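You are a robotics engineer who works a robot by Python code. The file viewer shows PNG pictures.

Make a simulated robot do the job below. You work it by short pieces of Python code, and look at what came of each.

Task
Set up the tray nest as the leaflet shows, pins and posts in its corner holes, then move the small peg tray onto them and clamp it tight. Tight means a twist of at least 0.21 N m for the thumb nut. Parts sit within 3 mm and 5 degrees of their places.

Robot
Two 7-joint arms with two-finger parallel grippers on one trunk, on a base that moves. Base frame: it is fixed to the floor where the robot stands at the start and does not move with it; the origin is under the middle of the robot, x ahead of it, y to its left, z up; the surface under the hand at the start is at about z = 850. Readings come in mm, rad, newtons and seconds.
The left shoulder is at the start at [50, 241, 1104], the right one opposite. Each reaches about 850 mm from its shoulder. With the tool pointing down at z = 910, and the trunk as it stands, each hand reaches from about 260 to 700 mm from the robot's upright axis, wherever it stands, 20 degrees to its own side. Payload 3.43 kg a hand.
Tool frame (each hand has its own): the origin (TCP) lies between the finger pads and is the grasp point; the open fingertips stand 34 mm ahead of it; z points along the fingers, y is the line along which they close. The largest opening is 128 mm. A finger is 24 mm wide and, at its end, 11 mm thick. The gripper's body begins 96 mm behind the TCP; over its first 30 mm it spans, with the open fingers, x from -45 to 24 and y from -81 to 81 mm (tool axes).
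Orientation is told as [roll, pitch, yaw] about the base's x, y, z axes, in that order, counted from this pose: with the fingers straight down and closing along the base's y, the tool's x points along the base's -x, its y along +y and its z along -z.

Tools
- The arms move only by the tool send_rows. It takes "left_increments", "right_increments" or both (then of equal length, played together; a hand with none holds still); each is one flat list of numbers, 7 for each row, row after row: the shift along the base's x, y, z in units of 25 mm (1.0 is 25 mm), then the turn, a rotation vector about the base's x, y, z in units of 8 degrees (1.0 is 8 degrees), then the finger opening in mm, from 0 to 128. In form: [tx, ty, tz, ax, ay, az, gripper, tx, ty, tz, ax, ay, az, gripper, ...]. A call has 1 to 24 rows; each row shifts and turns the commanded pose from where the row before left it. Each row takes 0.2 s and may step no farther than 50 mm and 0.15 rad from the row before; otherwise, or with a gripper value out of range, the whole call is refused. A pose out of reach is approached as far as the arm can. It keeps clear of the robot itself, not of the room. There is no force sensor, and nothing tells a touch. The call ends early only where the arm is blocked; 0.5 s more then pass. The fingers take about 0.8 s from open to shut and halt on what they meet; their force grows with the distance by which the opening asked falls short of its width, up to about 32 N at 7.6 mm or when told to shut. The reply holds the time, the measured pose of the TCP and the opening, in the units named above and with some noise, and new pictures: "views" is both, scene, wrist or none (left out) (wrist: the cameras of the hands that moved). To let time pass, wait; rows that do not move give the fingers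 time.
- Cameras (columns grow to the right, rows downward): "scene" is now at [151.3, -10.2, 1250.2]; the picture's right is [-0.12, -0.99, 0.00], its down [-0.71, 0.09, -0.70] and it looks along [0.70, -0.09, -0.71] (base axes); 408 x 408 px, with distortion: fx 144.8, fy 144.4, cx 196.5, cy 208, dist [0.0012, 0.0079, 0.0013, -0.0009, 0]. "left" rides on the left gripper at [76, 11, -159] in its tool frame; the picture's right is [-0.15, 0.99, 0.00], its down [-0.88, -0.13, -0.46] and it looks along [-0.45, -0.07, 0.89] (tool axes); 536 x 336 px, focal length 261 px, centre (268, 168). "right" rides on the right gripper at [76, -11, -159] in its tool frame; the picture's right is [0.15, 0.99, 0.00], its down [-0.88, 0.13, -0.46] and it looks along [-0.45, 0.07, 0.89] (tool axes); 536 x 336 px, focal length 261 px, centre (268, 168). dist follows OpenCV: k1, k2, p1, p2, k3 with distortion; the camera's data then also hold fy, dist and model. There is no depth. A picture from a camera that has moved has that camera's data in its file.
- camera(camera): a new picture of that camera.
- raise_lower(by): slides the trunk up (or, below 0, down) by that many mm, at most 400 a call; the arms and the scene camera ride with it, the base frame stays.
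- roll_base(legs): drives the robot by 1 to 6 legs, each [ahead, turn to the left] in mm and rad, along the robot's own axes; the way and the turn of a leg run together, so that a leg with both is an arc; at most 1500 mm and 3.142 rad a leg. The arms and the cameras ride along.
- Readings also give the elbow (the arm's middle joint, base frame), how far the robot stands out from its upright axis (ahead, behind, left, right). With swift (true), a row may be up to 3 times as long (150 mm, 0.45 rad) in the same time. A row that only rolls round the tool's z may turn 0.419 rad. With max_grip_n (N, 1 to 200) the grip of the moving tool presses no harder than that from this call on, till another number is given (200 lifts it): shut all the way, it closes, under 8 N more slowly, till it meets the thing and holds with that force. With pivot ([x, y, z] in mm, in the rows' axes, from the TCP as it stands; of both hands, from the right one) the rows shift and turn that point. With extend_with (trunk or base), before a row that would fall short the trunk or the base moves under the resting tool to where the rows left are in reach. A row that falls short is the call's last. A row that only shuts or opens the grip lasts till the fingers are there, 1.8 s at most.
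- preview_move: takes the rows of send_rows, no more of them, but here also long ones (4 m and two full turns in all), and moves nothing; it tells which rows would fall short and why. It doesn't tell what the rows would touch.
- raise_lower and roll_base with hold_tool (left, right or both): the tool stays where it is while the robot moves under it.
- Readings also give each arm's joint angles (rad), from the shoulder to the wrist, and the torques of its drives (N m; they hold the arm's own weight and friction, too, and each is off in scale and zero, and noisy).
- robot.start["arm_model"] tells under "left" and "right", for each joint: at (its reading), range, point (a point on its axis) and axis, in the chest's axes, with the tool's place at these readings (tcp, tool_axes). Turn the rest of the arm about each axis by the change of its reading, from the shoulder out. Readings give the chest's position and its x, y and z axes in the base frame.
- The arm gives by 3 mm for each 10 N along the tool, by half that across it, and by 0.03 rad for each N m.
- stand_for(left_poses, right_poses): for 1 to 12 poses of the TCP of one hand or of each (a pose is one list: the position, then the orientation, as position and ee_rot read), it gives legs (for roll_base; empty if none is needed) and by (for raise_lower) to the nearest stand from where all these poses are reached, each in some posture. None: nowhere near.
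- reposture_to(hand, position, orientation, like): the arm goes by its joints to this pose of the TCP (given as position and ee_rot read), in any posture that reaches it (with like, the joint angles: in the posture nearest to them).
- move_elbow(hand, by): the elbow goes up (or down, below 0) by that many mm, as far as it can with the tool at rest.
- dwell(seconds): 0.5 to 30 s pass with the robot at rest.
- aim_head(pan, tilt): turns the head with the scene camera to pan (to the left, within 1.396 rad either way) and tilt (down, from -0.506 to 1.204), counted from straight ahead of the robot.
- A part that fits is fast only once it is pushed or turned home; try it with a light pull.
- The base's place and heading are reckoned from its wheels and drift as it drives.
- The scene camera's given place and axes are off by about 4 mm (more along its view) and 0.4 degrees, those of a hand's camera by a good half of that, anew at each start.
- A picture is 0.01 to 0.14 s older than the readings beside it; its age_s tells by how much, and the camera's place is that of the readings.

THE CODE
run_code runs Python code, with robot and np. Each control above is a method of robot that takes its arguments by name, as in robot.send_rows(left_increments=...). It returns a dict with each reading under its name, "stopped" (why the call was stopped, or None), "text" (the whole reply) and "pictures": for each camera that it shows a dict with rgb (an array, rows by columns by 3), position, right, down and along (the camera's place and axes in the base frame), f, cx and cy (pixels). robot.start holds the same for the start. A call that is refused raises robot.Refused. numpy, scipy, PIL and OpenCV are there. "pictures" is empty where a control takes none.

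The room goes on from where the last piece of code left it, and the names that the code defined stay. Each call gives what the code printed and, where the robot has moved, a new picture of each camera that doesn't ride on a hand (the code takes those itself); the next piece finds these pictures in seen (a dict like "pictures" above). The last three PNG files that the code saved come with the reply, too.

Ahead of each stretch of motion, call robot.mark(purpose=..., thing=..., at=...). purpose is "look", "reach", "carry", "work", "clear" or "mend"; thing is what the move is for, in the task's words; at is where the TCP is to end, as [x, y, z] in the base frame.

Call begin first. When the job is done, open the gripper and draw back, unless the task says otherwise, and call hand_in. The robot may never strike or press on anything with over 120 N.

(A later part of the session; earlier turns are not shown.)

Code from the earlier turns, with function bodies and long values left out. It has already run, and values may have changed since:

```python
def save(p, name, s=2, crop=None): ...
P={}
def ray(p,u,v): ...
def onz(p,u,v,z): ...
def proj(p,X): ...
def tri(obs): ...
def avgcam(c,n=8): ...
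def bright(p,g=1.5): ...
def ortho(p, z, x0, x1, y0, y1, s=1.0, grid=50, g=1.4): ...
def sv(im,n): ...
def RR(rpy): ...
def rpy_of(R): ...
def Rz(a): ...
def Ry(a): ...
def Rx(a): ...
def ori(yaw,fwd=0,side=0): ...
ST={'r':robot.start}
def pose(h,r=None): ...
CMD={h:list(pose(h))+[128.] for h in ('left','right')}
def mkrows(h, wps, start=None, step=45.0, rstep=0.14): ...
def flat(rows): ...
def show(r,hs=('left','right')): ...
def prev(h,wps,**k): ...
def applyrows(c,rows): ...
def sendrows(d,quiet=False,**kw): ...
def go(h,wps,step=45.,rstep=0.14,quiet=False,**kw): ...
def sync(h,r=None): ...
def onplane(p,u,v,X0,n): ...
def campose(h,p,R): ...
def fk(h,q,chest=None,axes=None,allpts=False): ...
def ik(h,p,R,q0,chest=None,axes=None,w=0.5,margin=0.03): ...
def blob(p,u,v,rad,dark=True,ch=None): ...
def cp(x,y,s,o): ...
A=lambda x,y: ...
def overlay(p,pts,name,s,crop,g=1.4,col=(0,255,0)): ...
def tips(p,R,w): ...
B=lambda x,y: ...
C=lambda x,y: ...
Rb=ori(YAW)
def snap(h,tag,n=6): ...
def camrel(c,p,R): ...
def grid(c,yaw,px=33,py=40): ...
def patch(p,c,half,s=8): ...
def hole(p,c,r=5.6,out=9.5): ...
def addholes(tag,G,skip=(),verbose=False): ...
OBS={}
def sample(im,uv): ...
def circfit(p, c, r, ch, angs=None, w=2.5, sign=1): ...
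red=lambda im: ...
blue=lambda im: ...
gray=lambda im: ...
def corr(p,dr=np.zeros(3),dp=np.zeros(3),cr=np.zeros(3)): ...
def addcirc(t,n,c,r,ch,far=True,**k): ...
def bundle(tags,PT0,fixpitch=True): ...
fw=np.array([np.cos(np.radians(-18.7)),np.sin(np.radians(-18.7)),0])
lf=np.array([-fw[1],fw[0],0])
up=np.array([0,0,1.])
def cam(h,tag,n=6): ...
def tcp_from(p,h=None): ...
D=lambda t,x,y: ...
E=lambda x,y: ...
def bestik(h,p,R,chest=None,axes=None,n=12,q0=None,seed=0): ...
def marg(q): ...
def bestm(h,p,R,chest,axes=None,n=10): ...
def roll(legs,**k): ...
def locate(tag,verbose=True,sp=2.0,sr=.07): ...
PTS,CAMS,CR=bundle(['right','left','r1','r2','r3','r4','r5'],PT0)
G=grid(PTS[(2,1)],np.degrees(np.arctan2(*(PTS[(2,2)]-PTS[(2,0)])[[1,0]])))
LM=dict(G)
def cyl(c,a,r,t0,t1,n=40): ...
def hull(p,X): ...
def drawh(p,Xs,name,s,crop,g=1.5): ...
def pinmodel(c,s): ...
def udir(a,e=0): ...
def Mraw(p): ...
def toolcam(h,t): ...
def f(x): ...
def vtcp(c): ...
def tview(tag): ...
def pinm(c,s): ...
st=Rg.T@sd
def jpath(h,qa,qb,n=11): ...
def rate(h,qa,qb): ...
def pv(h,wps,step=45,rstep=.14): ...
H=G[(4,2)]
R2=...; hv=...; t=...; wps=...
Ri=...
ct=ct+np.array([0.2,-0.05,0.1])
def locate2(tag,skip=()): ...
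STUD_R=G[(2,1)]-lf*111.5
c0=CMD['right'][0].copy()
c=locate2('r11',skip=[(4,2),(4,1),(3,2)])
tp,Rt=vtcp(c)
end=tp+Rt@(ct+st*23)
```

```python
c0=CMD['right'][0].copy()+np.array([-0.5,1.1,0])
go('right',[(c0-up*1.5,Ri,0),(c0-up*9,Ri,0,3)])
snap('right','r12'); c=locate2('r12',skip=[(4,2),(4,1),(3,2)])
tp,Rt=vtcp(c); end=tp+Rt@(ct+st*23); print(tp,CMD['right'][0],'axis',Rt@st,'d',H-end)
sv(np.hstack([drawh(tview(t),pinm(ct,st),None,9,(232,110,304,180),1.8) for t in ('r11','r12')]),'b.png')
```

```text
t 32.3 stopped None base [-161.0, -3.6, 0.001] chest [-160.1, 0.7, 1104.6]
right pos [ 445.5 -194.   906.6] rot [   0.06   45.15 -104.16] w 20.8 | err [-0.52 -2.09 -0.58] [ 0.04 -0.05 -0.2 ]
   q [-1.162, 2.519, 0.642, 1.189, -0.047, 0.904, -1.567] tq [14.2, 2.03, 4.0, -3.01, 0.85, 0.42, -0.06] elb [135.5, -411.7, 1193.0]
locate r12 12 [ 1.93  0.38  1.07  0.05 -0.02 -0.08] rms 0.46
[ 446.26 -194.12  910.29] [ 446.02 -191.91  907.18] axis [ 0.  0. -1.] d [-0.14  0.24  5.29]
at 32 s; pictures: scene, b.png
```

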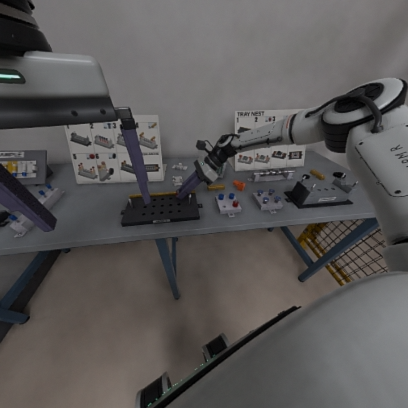

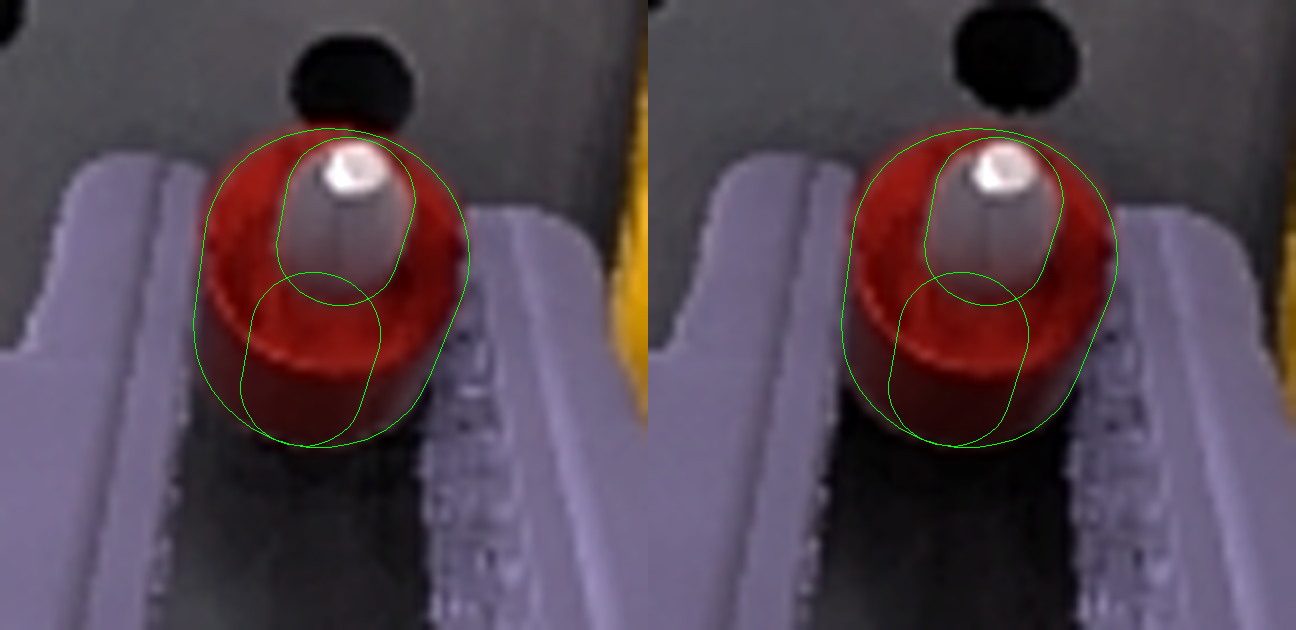

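```python
c0=CMD['right'][0].copy()
go('right',[(c0-up*6.5+np.array([0,.2,0]),Ri,0,3)])
snap('right','r13'); c=locate2('r13',skip=[(4,2),(4,1)])
tp,Rt=vtcp(c); end=tp+Rt@(ct+st*23); print(tp,CMD['right'][0],'axis',Rt@st,'d',H-end)
sv(np.hstack([drawh(tview(t),pinm(ct,st),None,9,(232,110,304,180),1.8) for t in ('r12','r13')]),'b.png')
```

```text
t 33.1 stopped None base [-161.1, -3.6, 0.001] chest [-160.4, 0.8, 1105.0]
right pos [ 445.6 -193.2  903.2] rot [   0.17   45.21 -104.16] w 20.8 | err [-0.42 -1.49  2.52] [ 0.07 -0.14 -0.29]
   q [-1.162, 2.534, 0.611, 1.183, -0.003, 0.899, -1.6] tq [12.9, 2.22, 3.22, -2.32, 0.4, 0.53, -0.08] elb [138.1, -406.7, 1194.5]
locate r13 11 [ 0.98 -1.18  1.36  0.01 -0.03  0.01] rms 0.33
[ 446.12 -194.04  905.29] [ 446.02 -191.71  900.68] axis [ 0.  0. -1.] d [-0.06  0.1  10.24]
at 33 s; pictures: scene, b.png
```

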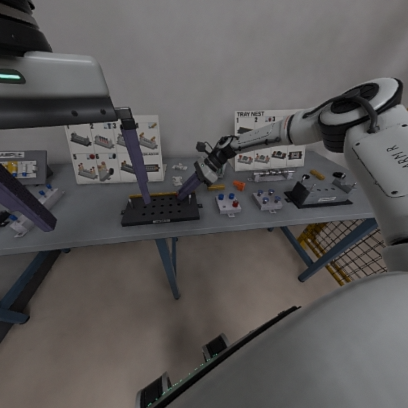

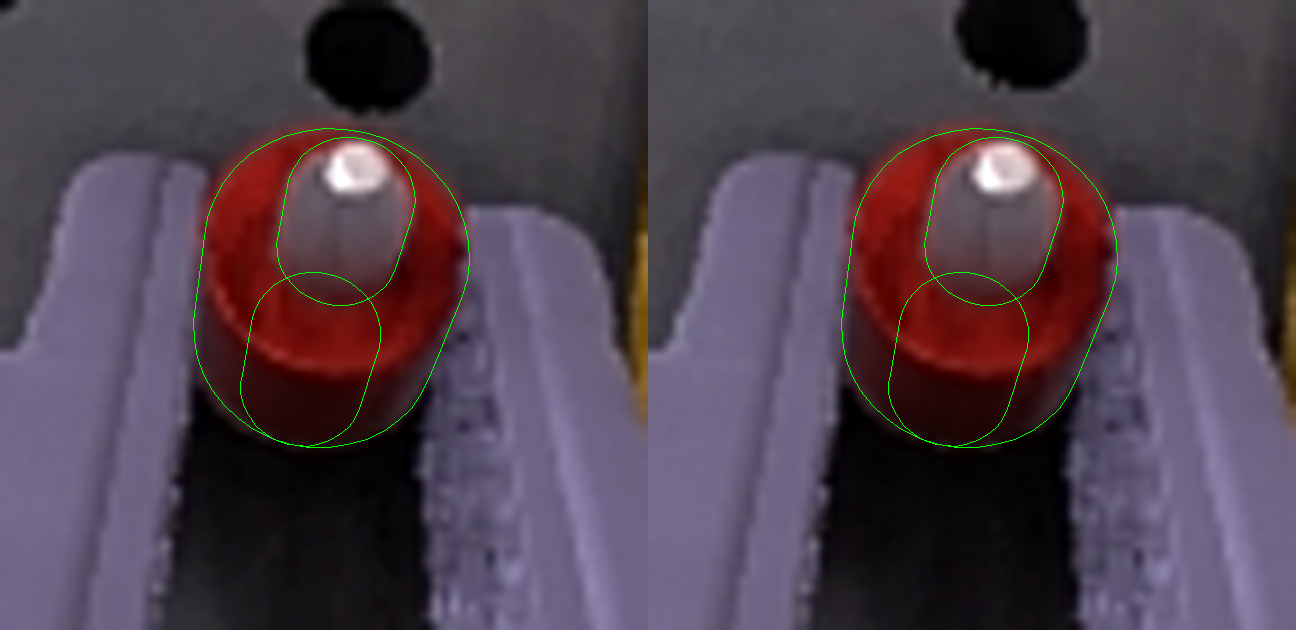

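```python
robot.mark(purpose="clear",thing="first red pin",at=(CMD['right'][0]+up*50).tolist())
c0=CMD['right'][0].copy()
go('right',[(c0+up*2.5,Ri,27),(None,None,27),(None,None,27)])
snap('right','r14'); c=locate2('r14',skip=[(4,2),(4,1)])
ims=[drawh(c,pinm(H+up*(9+dz),-up),None,9,(232,110,304,180),1.8) for dz in (0,3.7)]
sv(np.hstack(ims),'b.png')
```

```text
t 34.7 stopped None base [-161.1, -3.6, 0.001] chest [-160.3, 0.7, 1104.9]
right pos [ 445.  -192.6  903.2] rot [   0.06   45.15 -104.16] w 26.6 | err [-1.02 -0.89  0.02] [ 0.04 -0.05 -0.2 ]
   q [-1.162, 2.536, 0.611, 1.182, -0.003, 0.901, -1.599] tq [14.13, 1.95, 4.24, -3.61, 0.84, -0.05, -0.09] elb [138.1, -406.7, 1194.5]
locate r14 11 [ 1.86 -0.61 -0.83 -0.03 -0.03 -0.1 ] rms 0.5
at 35 s; pictures: scene, b.png
```

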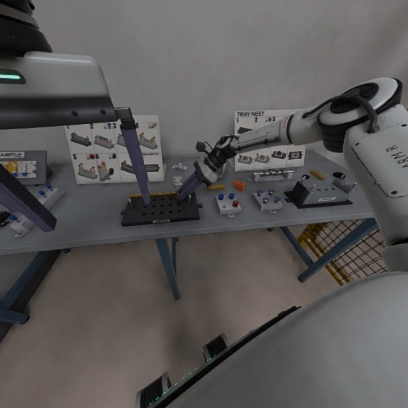

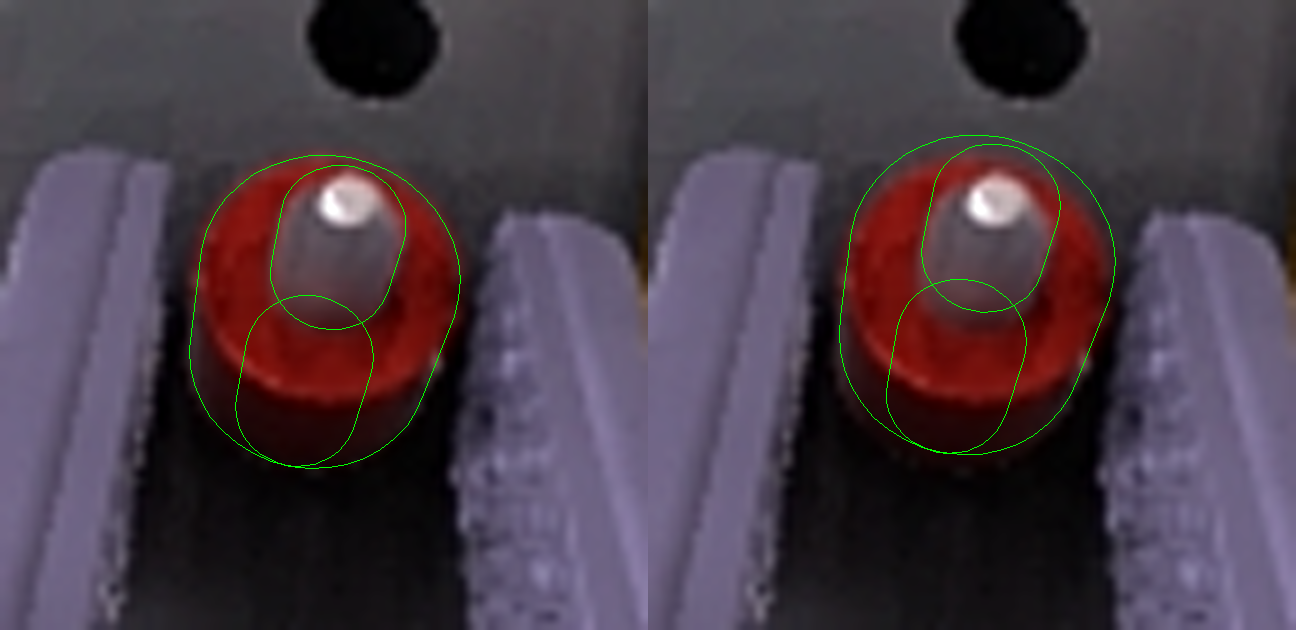

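```python
def basepose():
    r=ST['r']; A=np.array(r['chest axes']); c=np.array(r['chest position'])
    return c[:2].copy(), np.degrees(np.arctan2(A[0][1],A[0][0]))
def pvat(h,B,wps,lead=()):
    b,hd=basepose(); T=Rz(hd-B[2])
    w2=list(lead)+[(np.r_[b,0]+T@(np.array(p,float)-np.r_[B[0],B[1],0]),T@R,g) for p,R,g in wps]
    rows,e=mkrows(h,w2,step=1e4,rstep=3)
    return robot.preview_move(**{h+'_increments':flat(rows)})['text']
def at(p,z): return np.array([p[0],p[1],z],float)
TRAY=np.array([628,-450,0.])
lead=[(CMD['right'][0]+up*90,Ri,27),((330,-300,1020),ori(-45,0),30)]
for B in ((40,0,0),(0,0,15),(0,0,25),(20,0,20),(0,0,35),(-40,0,35),(-30,-40,25)):
    seq=[(at(LM['redR'],990),Rb,30),(at(LM['redR'],906),Rb,30),(at(LM['redR'],990),Rb,30),(at(G[(0,0)],990),Rb,30),(at(G[(0,0)],904),Rb,30),(at(G[(0,0)],990),Rb,30),
         (at(LM['blueL'],906),Rb,30),(at(G[(0,2)],990),Rb,30),(at(G[(0,2)],904),Rb,30),(at(G[(4,0)],990),Rb,30),(at(G[(4,0)],904),Rb,30),(at(TRAY,1050),ori(-41),30),(at(TRAY,940),ori(-41),30),(at(G[(2,1)],1040),ori(-108.6),30),(at(G[(2,1)],975),ori(-108.6),30)]
    print(B,pvat('right',B,seq,lead)[:150])
```

```text
(40, 0, 0) right hand would fall short: row 6, 7, 8, 9, 10, 11, 12, 16, 17 (row 6: joint 1, 2 at its end (1 is at the shoulder); short by 83.0 mm and 0.0 rad; an
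(0, 0, 15) every row is in reach
(0, 0, 25) every row is in reach
(20, 0, 20) right hand would fall short: row 4 (row 4: joint 4 at its end (1 is at the shoulder); short by 11.0 mm and 0.0 rad; another posture of the arm reaches
(0, 0, 35) right hand would fall short: row 3, 4, 5, 6, 13 (row 3: joint 2, 6 at its end (1 is at the shoulder); short by 18.0 mm and 0.0 rad; another posture of
(-40, 0, 35) every row is in reach
(-30, -40, 25) every row is in reach
at 35 s; pictures: scene
```

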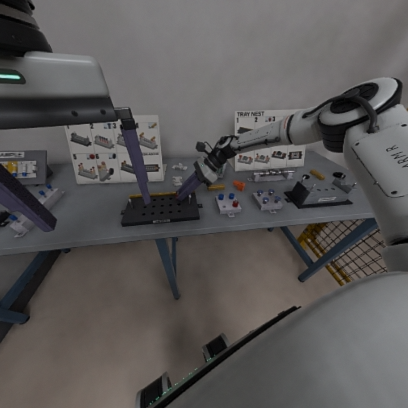

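```python
B=(-160+145*np.sin(.52)/.52,145*(1-np.cos(.52))/.52,np.degrees(.52)); print(B)
t=pvat('right',B,seq,lead); print(t)
if 'every row' in t:
    c0=CMD['right'][0].copy()
    go('right',[(c0+up*30,Ri,27,2),(c0+up*65,Ri,27)],quiet=True)
    snap('right','r15')
    robot.mark(purpose="reach",thing="second red pin",at=at(LM['redR'],906).tolist())
    go('right',[(at(LM['redR'],1000),Rb,31)])
    r=robot.roll_base(legs=[[145,.52]],hold_tool='right'); ST['r']=r; sync('left'); show(r)
    p=cam('right','r16'); save(bright(p,1.4),'a.png',3)
```

```text
(np.float64(-21.446884639727244), np.float64(36.85811335911686), np.float64(29.79380534680281))
every row is in reach
t 38.6 stopped None base [-161.1, -3.6, 0.001] chest [-159.1, -0.8, 1104.5]
right pos [ 310.2 -356.3  999.6] rot [  0.23  -0.34 -18.62] w 30.8 | err [ 0.18  0.3  -0.4 ] [ 0.11 -0.4  -0.02]
   q [-0.586, 2.339, 0.541, 1.597, -0.948, 1.382, -2.423] tq [10.12, 4.51, 4.51, -3.85, 0.2, 0.09, -0.12] elb [26.6, -458.3, 1281.3]
t 41.1 stopped None base [-116.1, 5.9, 0.161] chest [-115.4, 4.9, 1103.6]
left pos [ 245.5   94.8 1119.9] rot [-0.11  0.    9.45] w 127.7 | err [0. 0. 0.] [0. 0. 0.]
   q [1.941, 0.241, -1.189, 1.573, -1.171, 2.009, -1.644] tq [11.94, 2.1, 5.72, -0.94, 0.0, 0.18, 0.04] elb [167.0, 350.2, 1222.6]
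right pos [ 309.1 -357.7  999.5] rot [ -0.17   0.   -18.62] w 30.8 | err [-0.92 -1.1  -0.5 ] [-0.16  0.05 -0.02]
   q [-0.075, 1.963, 0.239, 1.909, -1.15, 1.581, -2.251] tq [6.88, 6.87, 4.69, -2.59, 0.06, 0.02, -0.11] elb [47.8, -500.1, 1226.2]
at 41 s; pictures: scene, a.png
```

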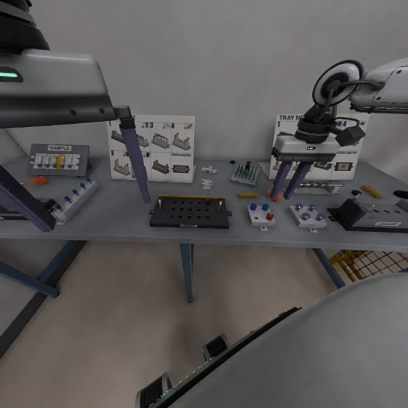

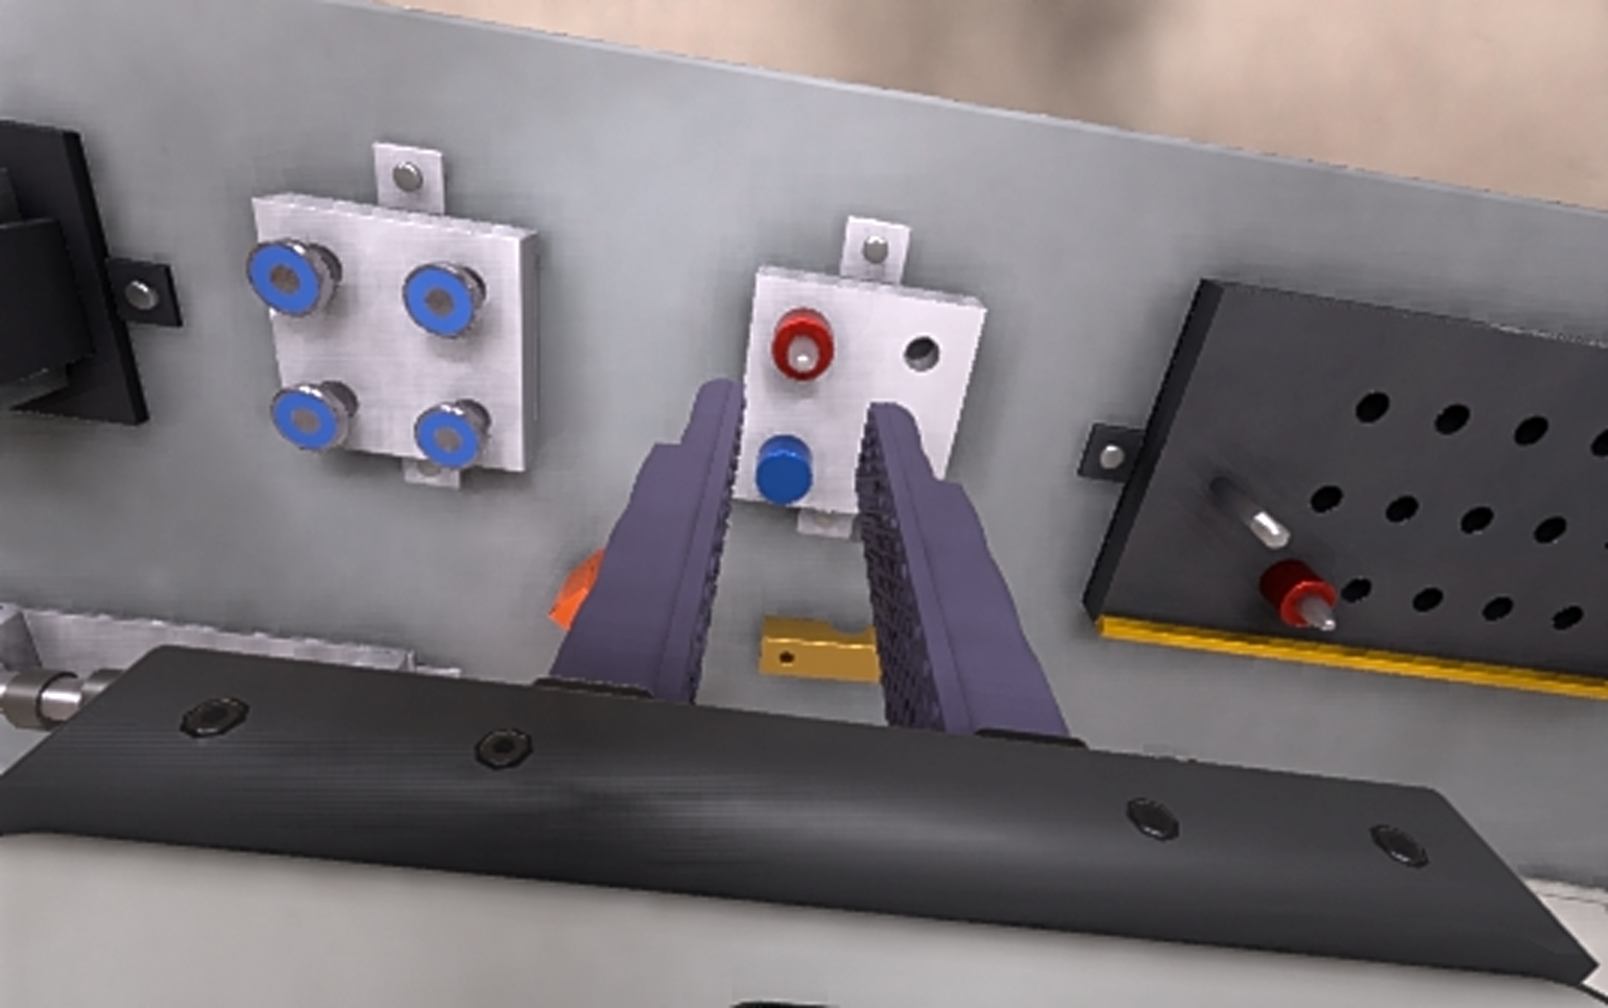

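```python
print(r['text']); print(r.keys())
```

```text
t: 41.1
left_position: [245.5, 94.8, 1119.9]
left_ee_rot: [-0.002, 0.0, 0.165]
left_width: 127.7
left_joint angles: [1.941, 0.241, -1.189, 1.573, -1.171, 2.009, -1.644]
left_joint torques: [11.94, 2.1, 5.72, -0.94, 0.0, 0.18, 0.04]
left_elbow: [167.0, 350.2, 1222.6]
right_position: [309.1, -357.7, 999.5]
right_ee_rot: [-0.003, 0.0, -0.325]
right_width: 30.8
right_joint angles: [-0.075, 1.963, 0.239, 1.909, -1.15, 1.581, -2.251]
right_joint torques: [6.88, 6.87, 4.69, -2.59, 0.06, 0.02, -0.11]
right_elbow: [47.8, -500.1, 1226.2]
trunk travel left (down, up): [-275.0, 126.0]
robot x, y, heading: [-116.1, 5.9, 0.161]
stands out: [416.0, 280.0, 362.0, 596.0]
chest position: [-115.4, 4.9, 1103.6]
chest axes: [[0.9869, 0.1614, 0.0001], [-0.1614, 0.9869, 0.0002], [-0.0001, -0.0002, 1.0]]
head pan, tilt: [-0.45, 0.749]
cut short: leg 1
dict_keys(['stopped', 'text', 't', 'left_position', 'left_ee_rot', 'left_width', 'left_joint angles', 'left_joint torques', 'left_elbow', 'right_position', 'right_ee_rot', 'right_width', 'right_joint angles', 'right_joint torques', 'right_elbow', 'trunk travel left (down, up)', 'robot x, y, heading', 'stands out', 'chest position', 'chest axes', 'head pan, tilt', 'cut short', 'pictures'])
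at 41 s; pictures: none, as the robot has not moved
```

```python
def findtop(c,guess,ch,r=10.7):
    a0=np.degrees(np.arctan2(guess[1]-c['position'][1],guess[0]-c['position'][0]))
    return circfit(c,guess,r,ch,a0+np.arange(-95,96,5))
ZT=890.9
c=locate2('r16',skip=[(4,2),(3,2),(4,1)])
res=findtop(c,at(LM['redR'],ZT),red); print(res,findtop(c,at(LM['blueR'],ZT),blue),vtcp(c)[0],CMD['right'][0])
pin=res[0]
d=at(pin,908.6)-vtcp(c)[0]; c0=CMD['right'][0]+d; print(d,c0)
go('right',[(c0+up*22,Rb,31,2),(c0,Rb,31,2)])
snap('right','r17'); c=cam('right','r17')
res=findtop(c,at(pin,ZT),red); tp,Rt=vtcp(c); print(res,tp,'pin top in tool',Rt.T@(res[0]-tp))
drawh(c,pinm(res[0]-up*9,-up),'a.png',9,(200,65,330,195),1.5)
```

```text
locate r16 9 [ 0.9   0.18 -1.05 -0.01 -0.    0.02] rms 0.42
(array([ 310.37, -356.82,  890.9 ]), np.float64(10.45), 0.14) (array([ 357.61, -372.67,  890.9 ]), np.float64(10.28), 0.2) [ 309.94 -356.49 1002.12] [ 310.02 -356.6  1000.  ]
[  0.43  -0.33 -93.52] [ 310.45 -356.93  906.48]
t 42.5 stopped None base [-116.1, 5.9, 0.161] chest [-115.3, 5.1, 1103.6]
right pos [ 310.2 -356.7  907.4] rot [ -0.17   0.06 -18.62] w 30.8 | err [-0.25  0.23  0.92] [-0.14  0.11 -0.02]
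   q [-0.194, 1.862, 0.134, 1.997, -1.333, 1.396, -2.203] tq [7.12, 6.72, 4.81, -1.85, 0.05, 0.05, -0.11] elb [60.4, -512.7, 1190.2]
(array([ 309.16, -357.88,  890.9 ]), np.float64(10.84), 0.1) [ 308.35 -357.67  909.64] pin top in tool [-0.84  0.08 18.74]
at 42 s; pictures: scene, a.png
```

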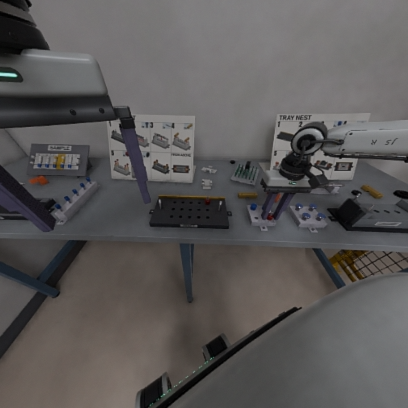

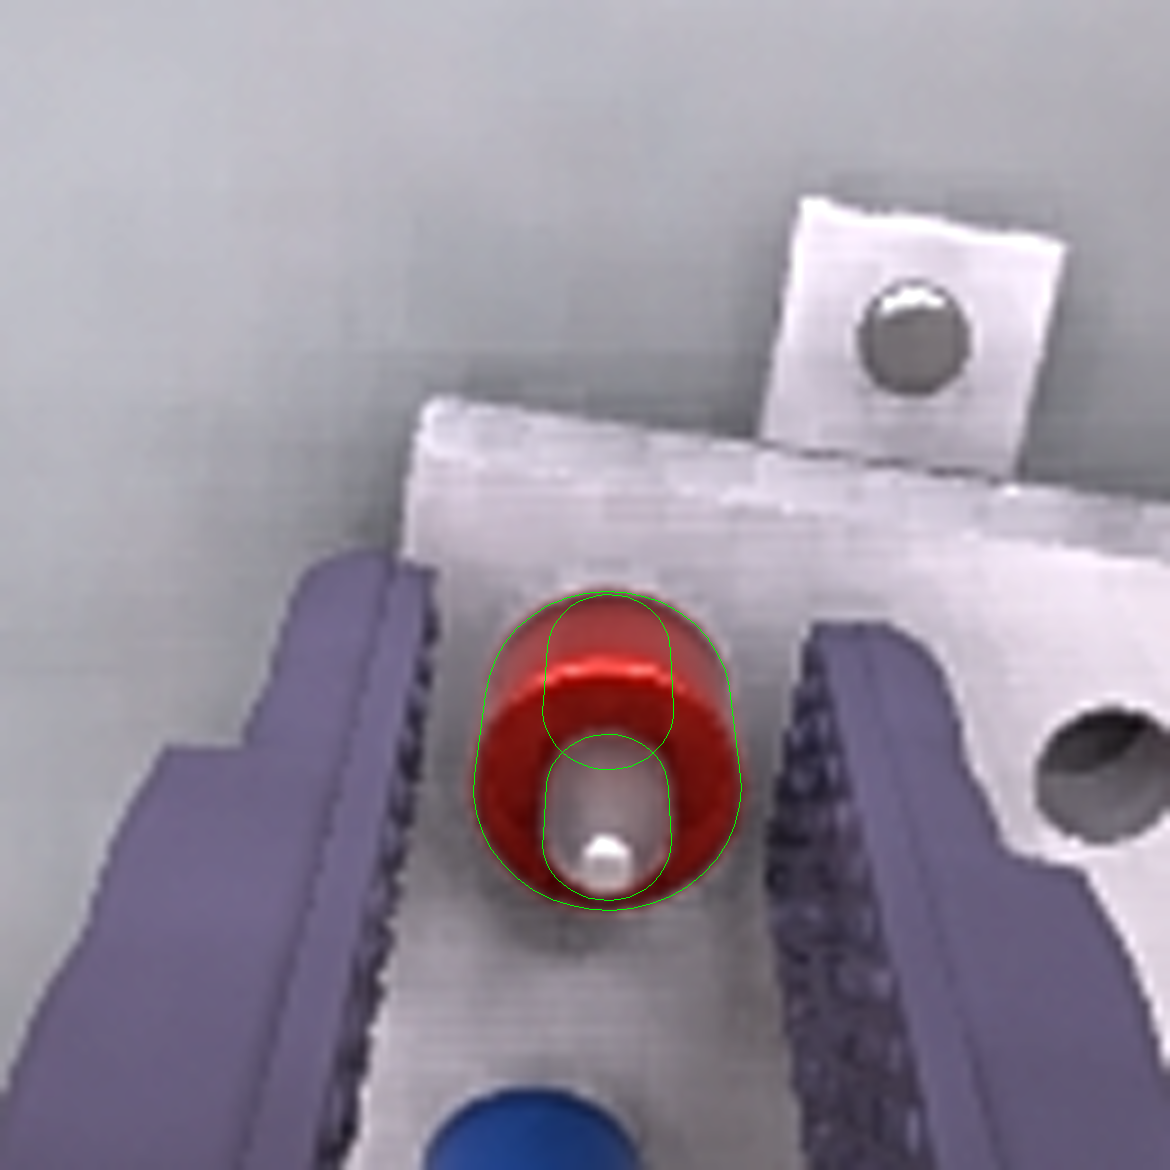

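```python
c0=CMD['right'][0]+fw*0.5
go('right',[(c0,Rb,24),(c0,Rb,0),(c0,Rb,0)],quiet=True); print(ST['r']['right_width'])
snap('right','r18')
robot.mark(purpose="carry",thing="second red pin to the near-left corner hole",at=at(G[(0,0)],906).tolist())
go('right',[(c0+up*8,Rb,0,3)])
snap('right','r19')
ct=np.array([-0.3,0.05,27]); st=np.array([0,0,1.])
sv(np.hstack([drawh(tview(t),pinm(ct,st),None,9,(232,110,304,180),1.5) for t in ('r18','r19')]),'b.png')
```

```text
20.8
t 45.2 stopped None base [-116.1, 5.9, 0.161] chest [-115.3, 5.1, 1103.6]
right pos [ 311.6 -358.7  913.8] rot [ -0.17   0.06 -18.62] w 20.8 | err [ 0.68 -1.61 -0.68] [-0.14  0.11 -0.02]
   q [-0.175, 1.868, 0.14, 1.991, -1.318, 1.417, -2.208] tq [6.9, 7.58, 5.29, -2.14, 0.21, 0.03, -0.12] elb [57.0, -510.5, 1191.2]
at 45 s; pictures: scene, b.png
```

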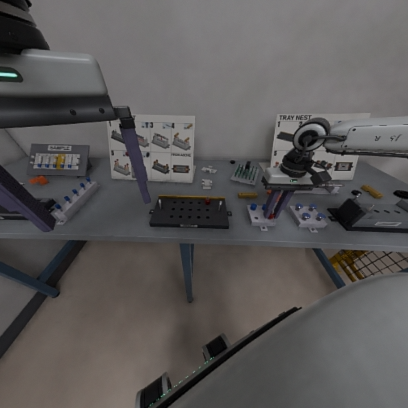

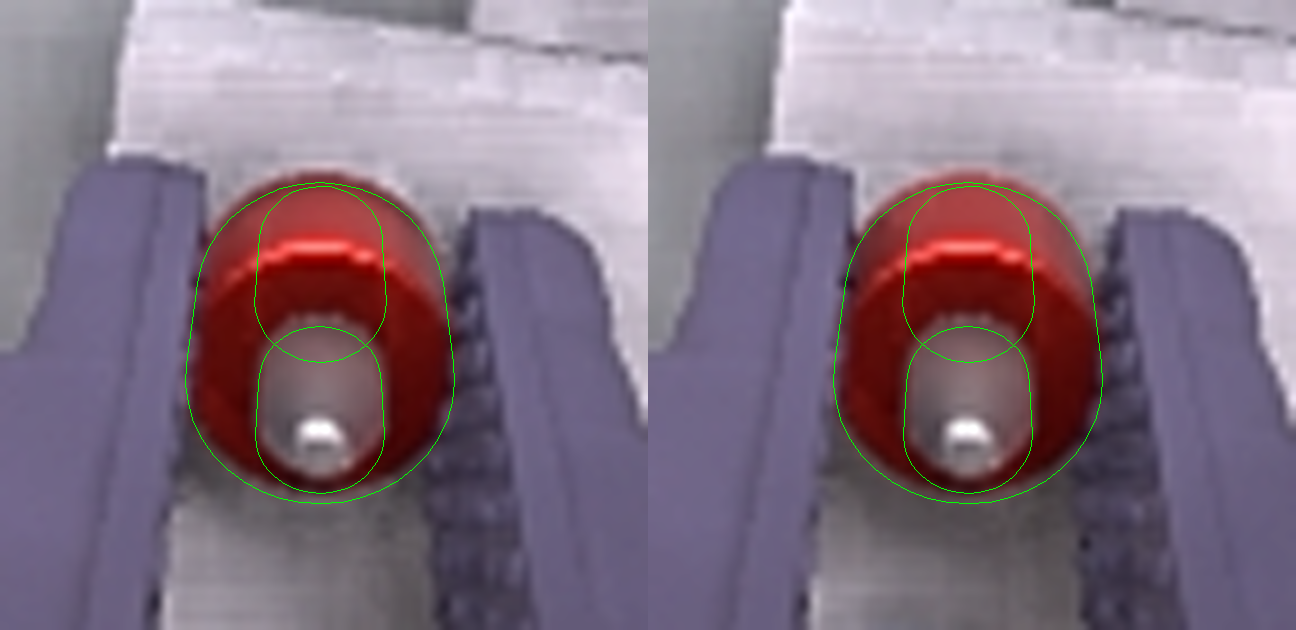

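```python
go('right',[(c0+up*20,Rb,0,4),(c0+up*85,Rb,0,3)],quiet=True); print(ST['r']['right_width'])
snap('right','r20')
if ST['r']['right_width']>15:
    r=roll([[100,.36]]); print(r['text'][-40:])
    p=cam('right','r21'); save(bright(p,1.4),'a.png',3)
    sv(np.hstack([drawh(tview(t),pinm(ct,st),None,9,(232,110,304,180),1.5) for t in ('r20','r21')]),'b.png')
```

```text
20.8
t 48.6 stopped None base [-19.0, 38.2, 0.515] chest [-20.5, 36.7, 1103.3]
left pos [ 286.1  245.8 1120.4] rot [-0.17 -0.11 29.79] w 127.7 | err [0. 0. 0.] [0. 0. 0.]
   q [1.941, 0.241, -1.189, 1.573, -1.169, 2.009, -1.644] tq [12.31, 0.94, 5.45, -1.26, -0.1, 0.31, 0.09] elb [120.5, 461.4, 1221.1]
right pos [ 503.4 -154.5  991.7] rot [0.06 0.   1.78] w 20.8 | err [0. 0. 0.] [0. 0. 0.]
   q [-0.073, 1.951, 0.222, 1.925, -1.168, 1.567, -2.246] tq [6.95, 6.85, 4.81, -2.54, 0.05, 0.02, -0.08] elb [309.6, -383.3, 1220.6]
07, 1.0]]
head pan, tilt: [-0.45, 0.749]
at 49 s; pictures: scene, a.png, b.png
```

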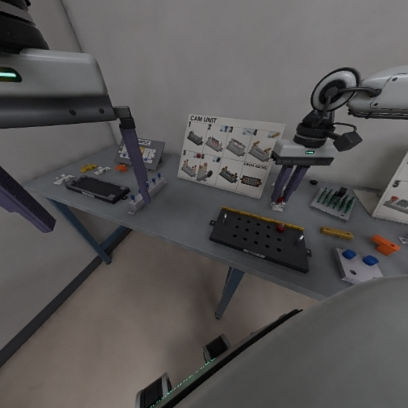

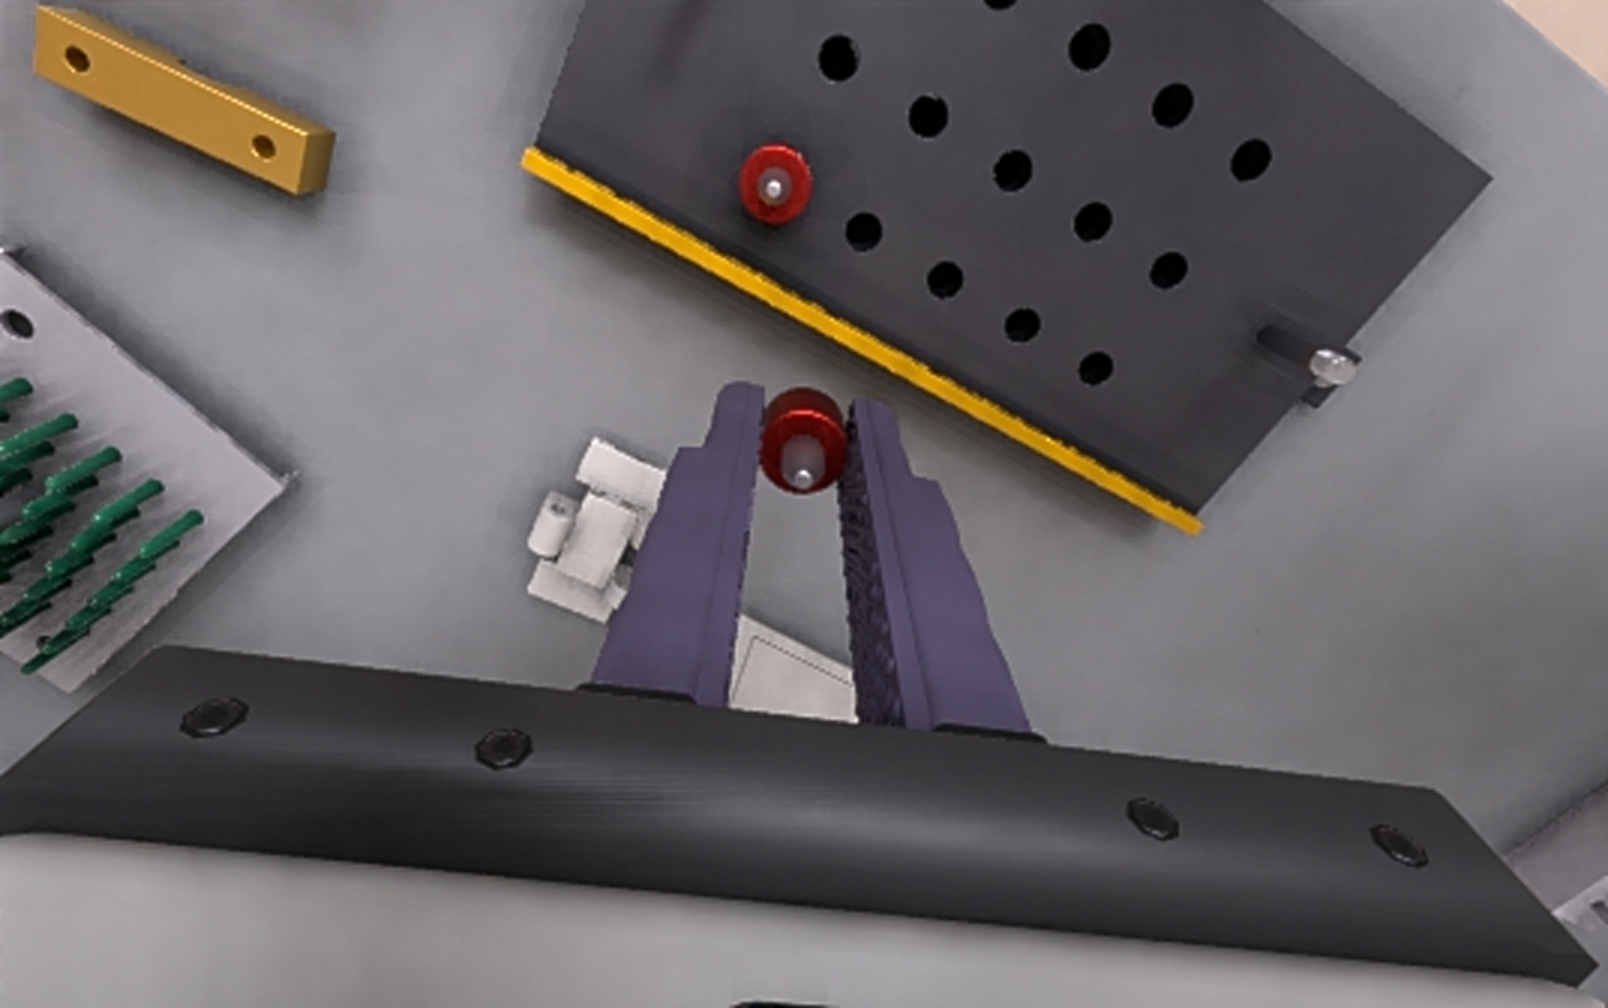

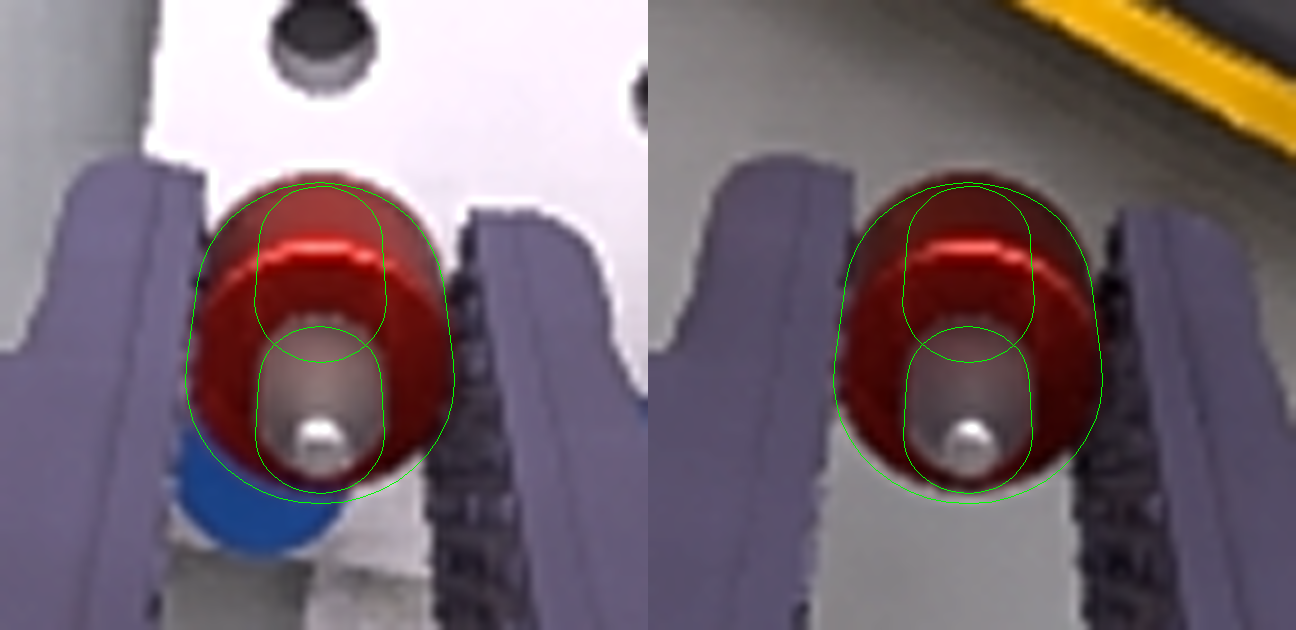

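```python
def inhand(tag,ch,ztop=18.):
    res=findtop(tview(tag),np.array([0,0,ztop]),ch); print('in hand',res); return res[0]
def offs(tag,H,top,skip=()):
    c=locate2(tag,skip); tp,Rt=vtcp(c); end=tp+Rt@(top+np.array([0,0,32.])); d=H-end
    print('vtcp',tp,'cmd',CMD['right'][0],'d',d,'tilt',np.degrees(Rt[:2,2])); return d
top=inhand('r21',red)
H=G[(0,0)]; d=offs('r21',H,top,[(4,2)])
Rc=ori(0)
c0=CMD['right'][0]+d+up*6
wps=[(c0+up*45+np.array([12,-18,0]),Rc,0),(c0+up*22,Rc,0),(c0,Rc,0,2)]
t=pv('right',wps+[(c0-up*21,Rc,0)]); print(t)
if 'every' in t:
    go('right',wps,step=35)
    snap('right','r22'); top=inhand('r22',red); d=offs('r22',H,top,[(4,2),(0,0),(0,1),(0,2)])
    save(bright(P['r22'],1.5),'a.png',3)
```

```text
in hand (array([ 0.32,  0.05, 18.  ]), np.float64(10.41), 0.13)
locate r21 12 [ 0.86  0.17  0.23 -0.   -0.03  0.13] rms 0.52
vtcp [ 503.21 -153.35  994.21] cmd [ 503.4 -154.5  991.7] d [-84.49 132.98 -71.34] tilt [0.12 0.06]
every row is in reach
t 50.4 stopped None base [-18.7, 38.4, 0.516] chest [-20.1, 37.9, 1103.7]
right pos [419.6 -19.6 924.5] rot [ 0.   -0.06  0.11] w 20.8 | err [ 0.69  1.92 -1.86] [ 0.   -0.06  0.11]
   q [-0.469, 2.311, 0.464, 2.211, -1.087, 1.108, -1.756] tq [8.33, 3.77, 3.83, -3.17, 0.03, -0.03, -0.11] elb [351.7, -286.5, 1285.6]
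in hand (array([-0.03,  0.01, 18.  ]), np.float64(10.48), 0.1)
locate r22 10 [-0.11  0.71 -1.34  0.02  0.03  0.14] rms 0.59
vtcp [419.48 -19.29 928.53] cmd [418.91 -21.52 926.36] d [-1.13 -0.96 -5.66] tilt [ 0.13 -0.05]
at 50 s; pictures: scene, a.png
```

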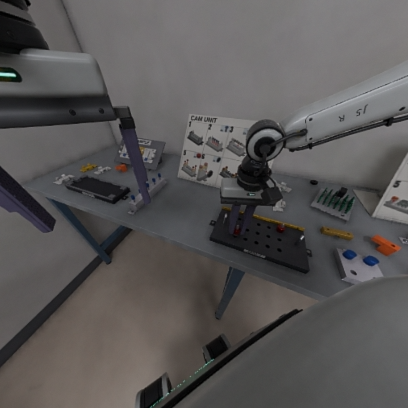

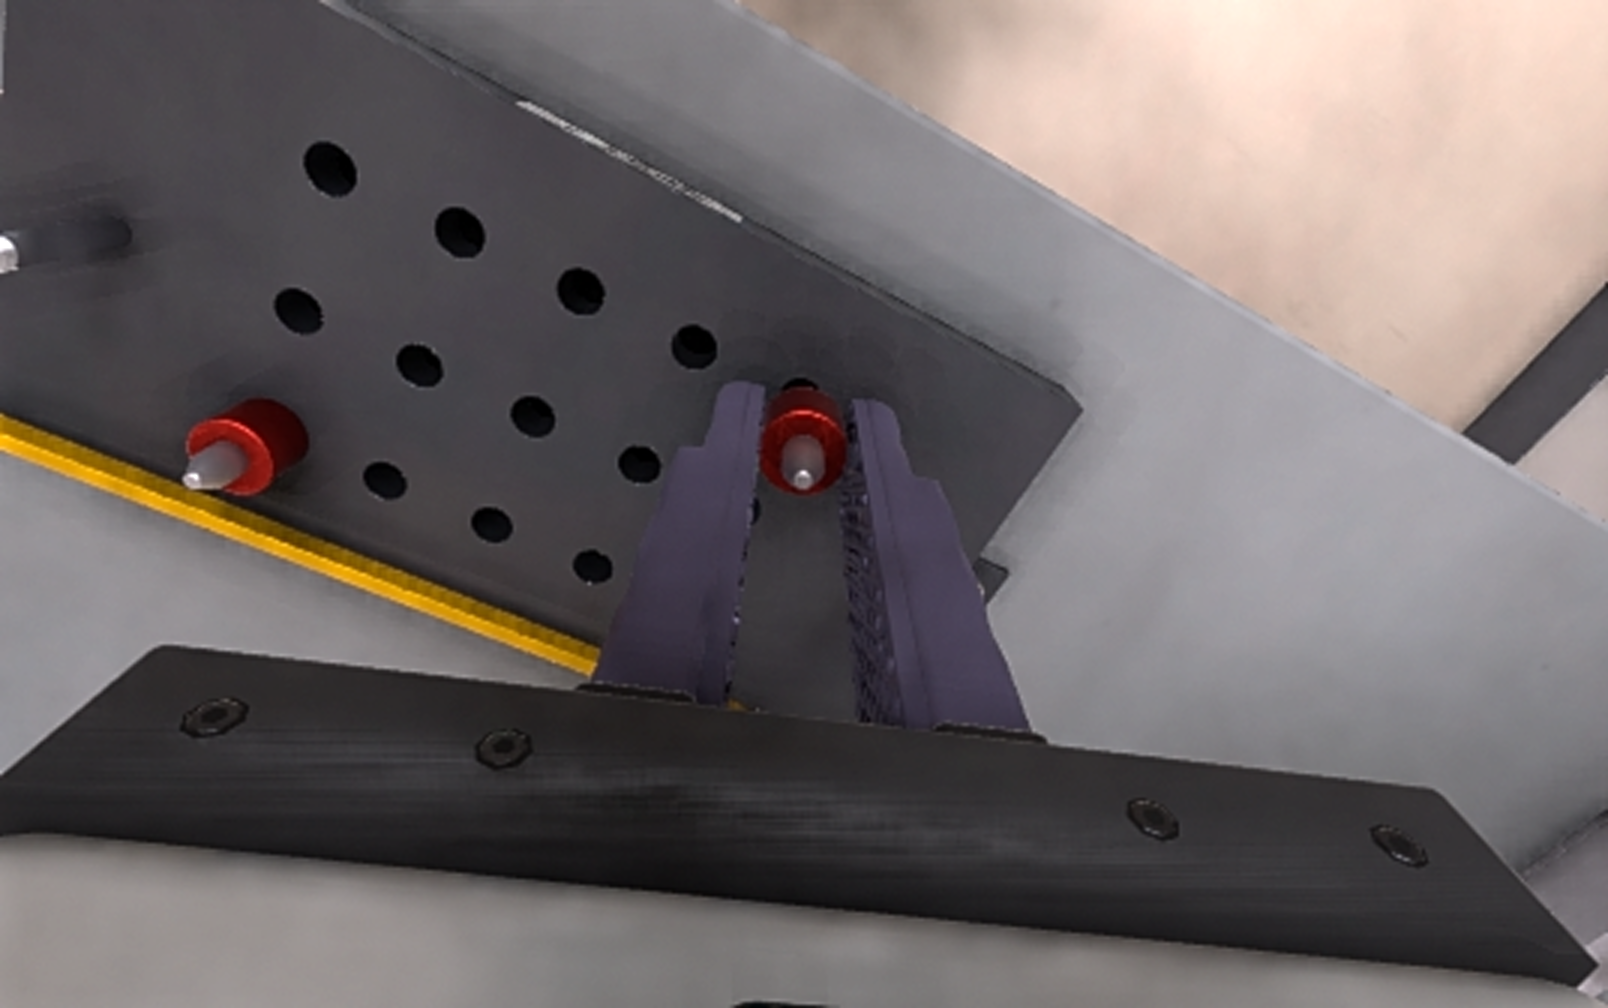

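```python
def insert(tagp,H,d,top,skip,ch):
    R=CMD['right'][1]; c0=CMD['right'][0]+np.array([d[0],d[1],0]); zt=c0[2]+d[2]
    go('right',[(at(c0,zt+2.5),R,0),(at(c0,zt-6),R,0,3)],quiet=True)
    snap('right',tagp+'a'); t2=inhand(tagp+'a',ch); d2=offs(tagp+'a',H,top,skip)
    if d2[2]<4.3 or np.linalg.norm(t2-top)>.9: print('NOT IN'); return False
    go('right',[(at(c0,zt-15.5),R,0,3)])
    snap('right',tagp+'b'); t2=inhand(tagp+'b',ch); d2=offs(tagp+'b',H,top,skip)
    return True
d[0]+=0.3; top=np.array([0.25,0.03,18])
ok=insert('p2',H,d,top,[(4,2),(0,0),(0,1),(0,2)],red)
sv(np.hstack([overlay(tview(t),[],None,9,(232,110,304,180),1.5) for t in ('r22','p2a')+(('p2b',) if ok else ())]),'b.png')
```

```text
in hand (array([-0.11,  0.03, 18.  ]), np.float64(10.47), 0.1)
locate p2a 9 [ 0.94  0.95  0.43 -0.    0.03  0.22] rms 0.71
vtcp [418.67 -20.35 917.18] cmd [418.09 -22.48 914.7 ] d [-0.08  0.07  5.69] tilt [ 0.19 -0.04]
t 52.3 stopped None base [-18.7, 38.4, 0.516] chest [-20.1, 37.9, 1103.8]
right pos [418.  -21.7 905.8] rot [-0.11 -0.06  0.11] w 20.8 | err [-0.09  0.78  0.6 ] [-0.11 -0.06  0.11]
   q [-0.515, 2.316, 0.443, 2.227, -1.141, 1.052, -1.73] tq [6.94, 3.28, 3.1, -2.4, 0.15, -0.2, -0.12] elb [359.3, -279.8, 1283.6]
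in hand (array([-0.11, -0.  , 18.  ]), np.float64(10.51), 0.09)
locate p2b 9 [ 1.09  0.18 -0.84 -0.    0.05  0.15] rms 0.57
vtcp [418.81 -20.31 908.48] cmd [418.09 -22.48 905.2 ] d [-0.15  0.07 14.38] tilt [ 0.11 -0.08]
at 52 s; pictures: scene, b.png
```

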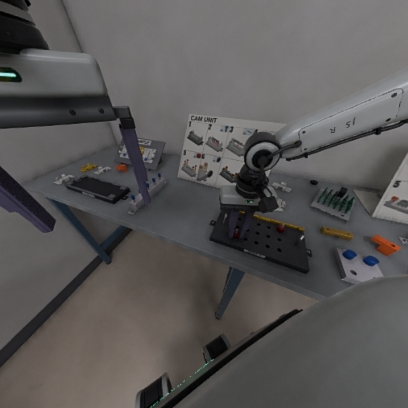

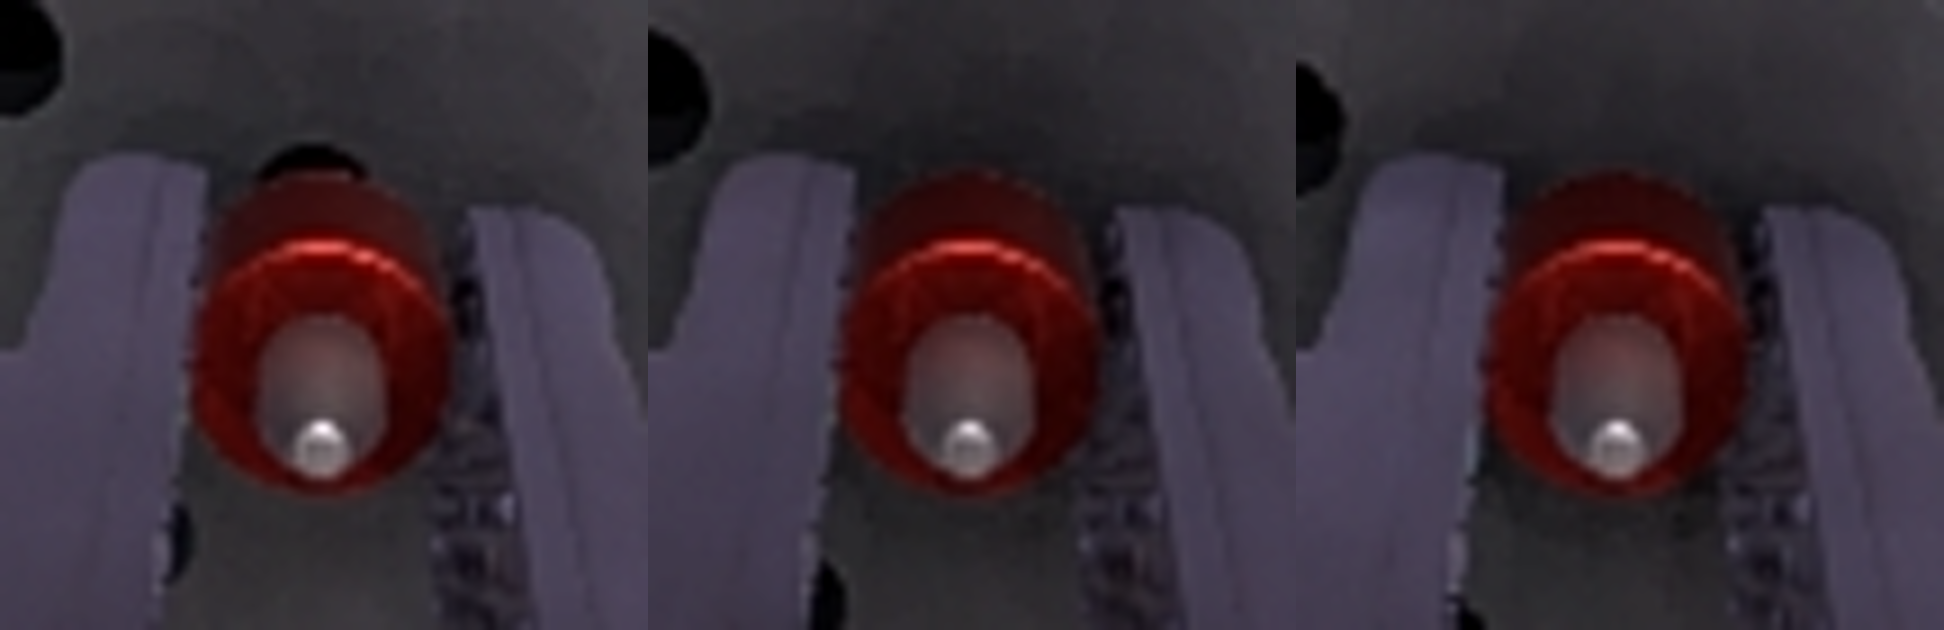

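```python
c0=CMD['right'][0].copy(); R=CMD['right'][1]
robot.mark(purpose="clear",thing="second red pin",at=(c0+up*60).tolist())
go('right',[(c0+up*.8,R,31),(None,None,31),(c0+up*15,R,31),(c0+up*55,R,31)],quiet=True)
def approach(name,tag,via=()):
    robot.mark(purpose="reach",thing=name,at=at(LM[tag],906).tolist())
    h=at(LM[tag]+np.array([0.3,-1.0,0]),932)
    wps=list(via)+[(h+up*40+np.array([6,25,0]),Rb,31),(h+up*15,Rb,31),(h,Rb,31)]
    t=pv('right',wps+[(h-up*27,Rb,31)]); print(t)
    assert 'every' in t
    go('right',wps)
    c=cam('right',tag+'h'); res=findtop(c,at(LM[tag],ZT),blue); tp,Rt=vtcp(c); d=at(res[0],908.6)-tp
    print(res,'vtcp',tp,'d',d)
    drawh(c,pinm(res[0]-up*9,-up)[:1],'a.png',9,(200,65,330,195),1.5); save(bright(c,1.4),'b.png',2)
    return d
d=approach('first blue post','blueL',[(c0+up*72+np.array([-5,-30,0]),ori(-3),31)])
```

```text
every row is in reach
t 56.6 stopped None base [-18.7, 38.4, 0.516] chest [-20.1, 37.9, 1104.1]
right pos [ 373.  -331.4  930.4] rot [  0.     0.23 -18.51] w 30.8 | err [ 0.53 -0.16 -1.6 ] [0.07 0.22 0.09]
   q [1.038, 2.396, -1.147, 2.239, -1.239, 1.374, -2.41] tq [-1.59, 3.58, 4.44, -2.12, -0.03, 0.03, -0.08] elb [96.3, -433.1, 1218.9]
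(array([ 370.48, -332.21,  890.9 ]), np.float64(10.52), 0.12) vtcp [ 371.79 -331.76  934.19] d [ -1.31  -0.45 -25.59]
at 57 s; pictures: scene, a.png, b.png
```

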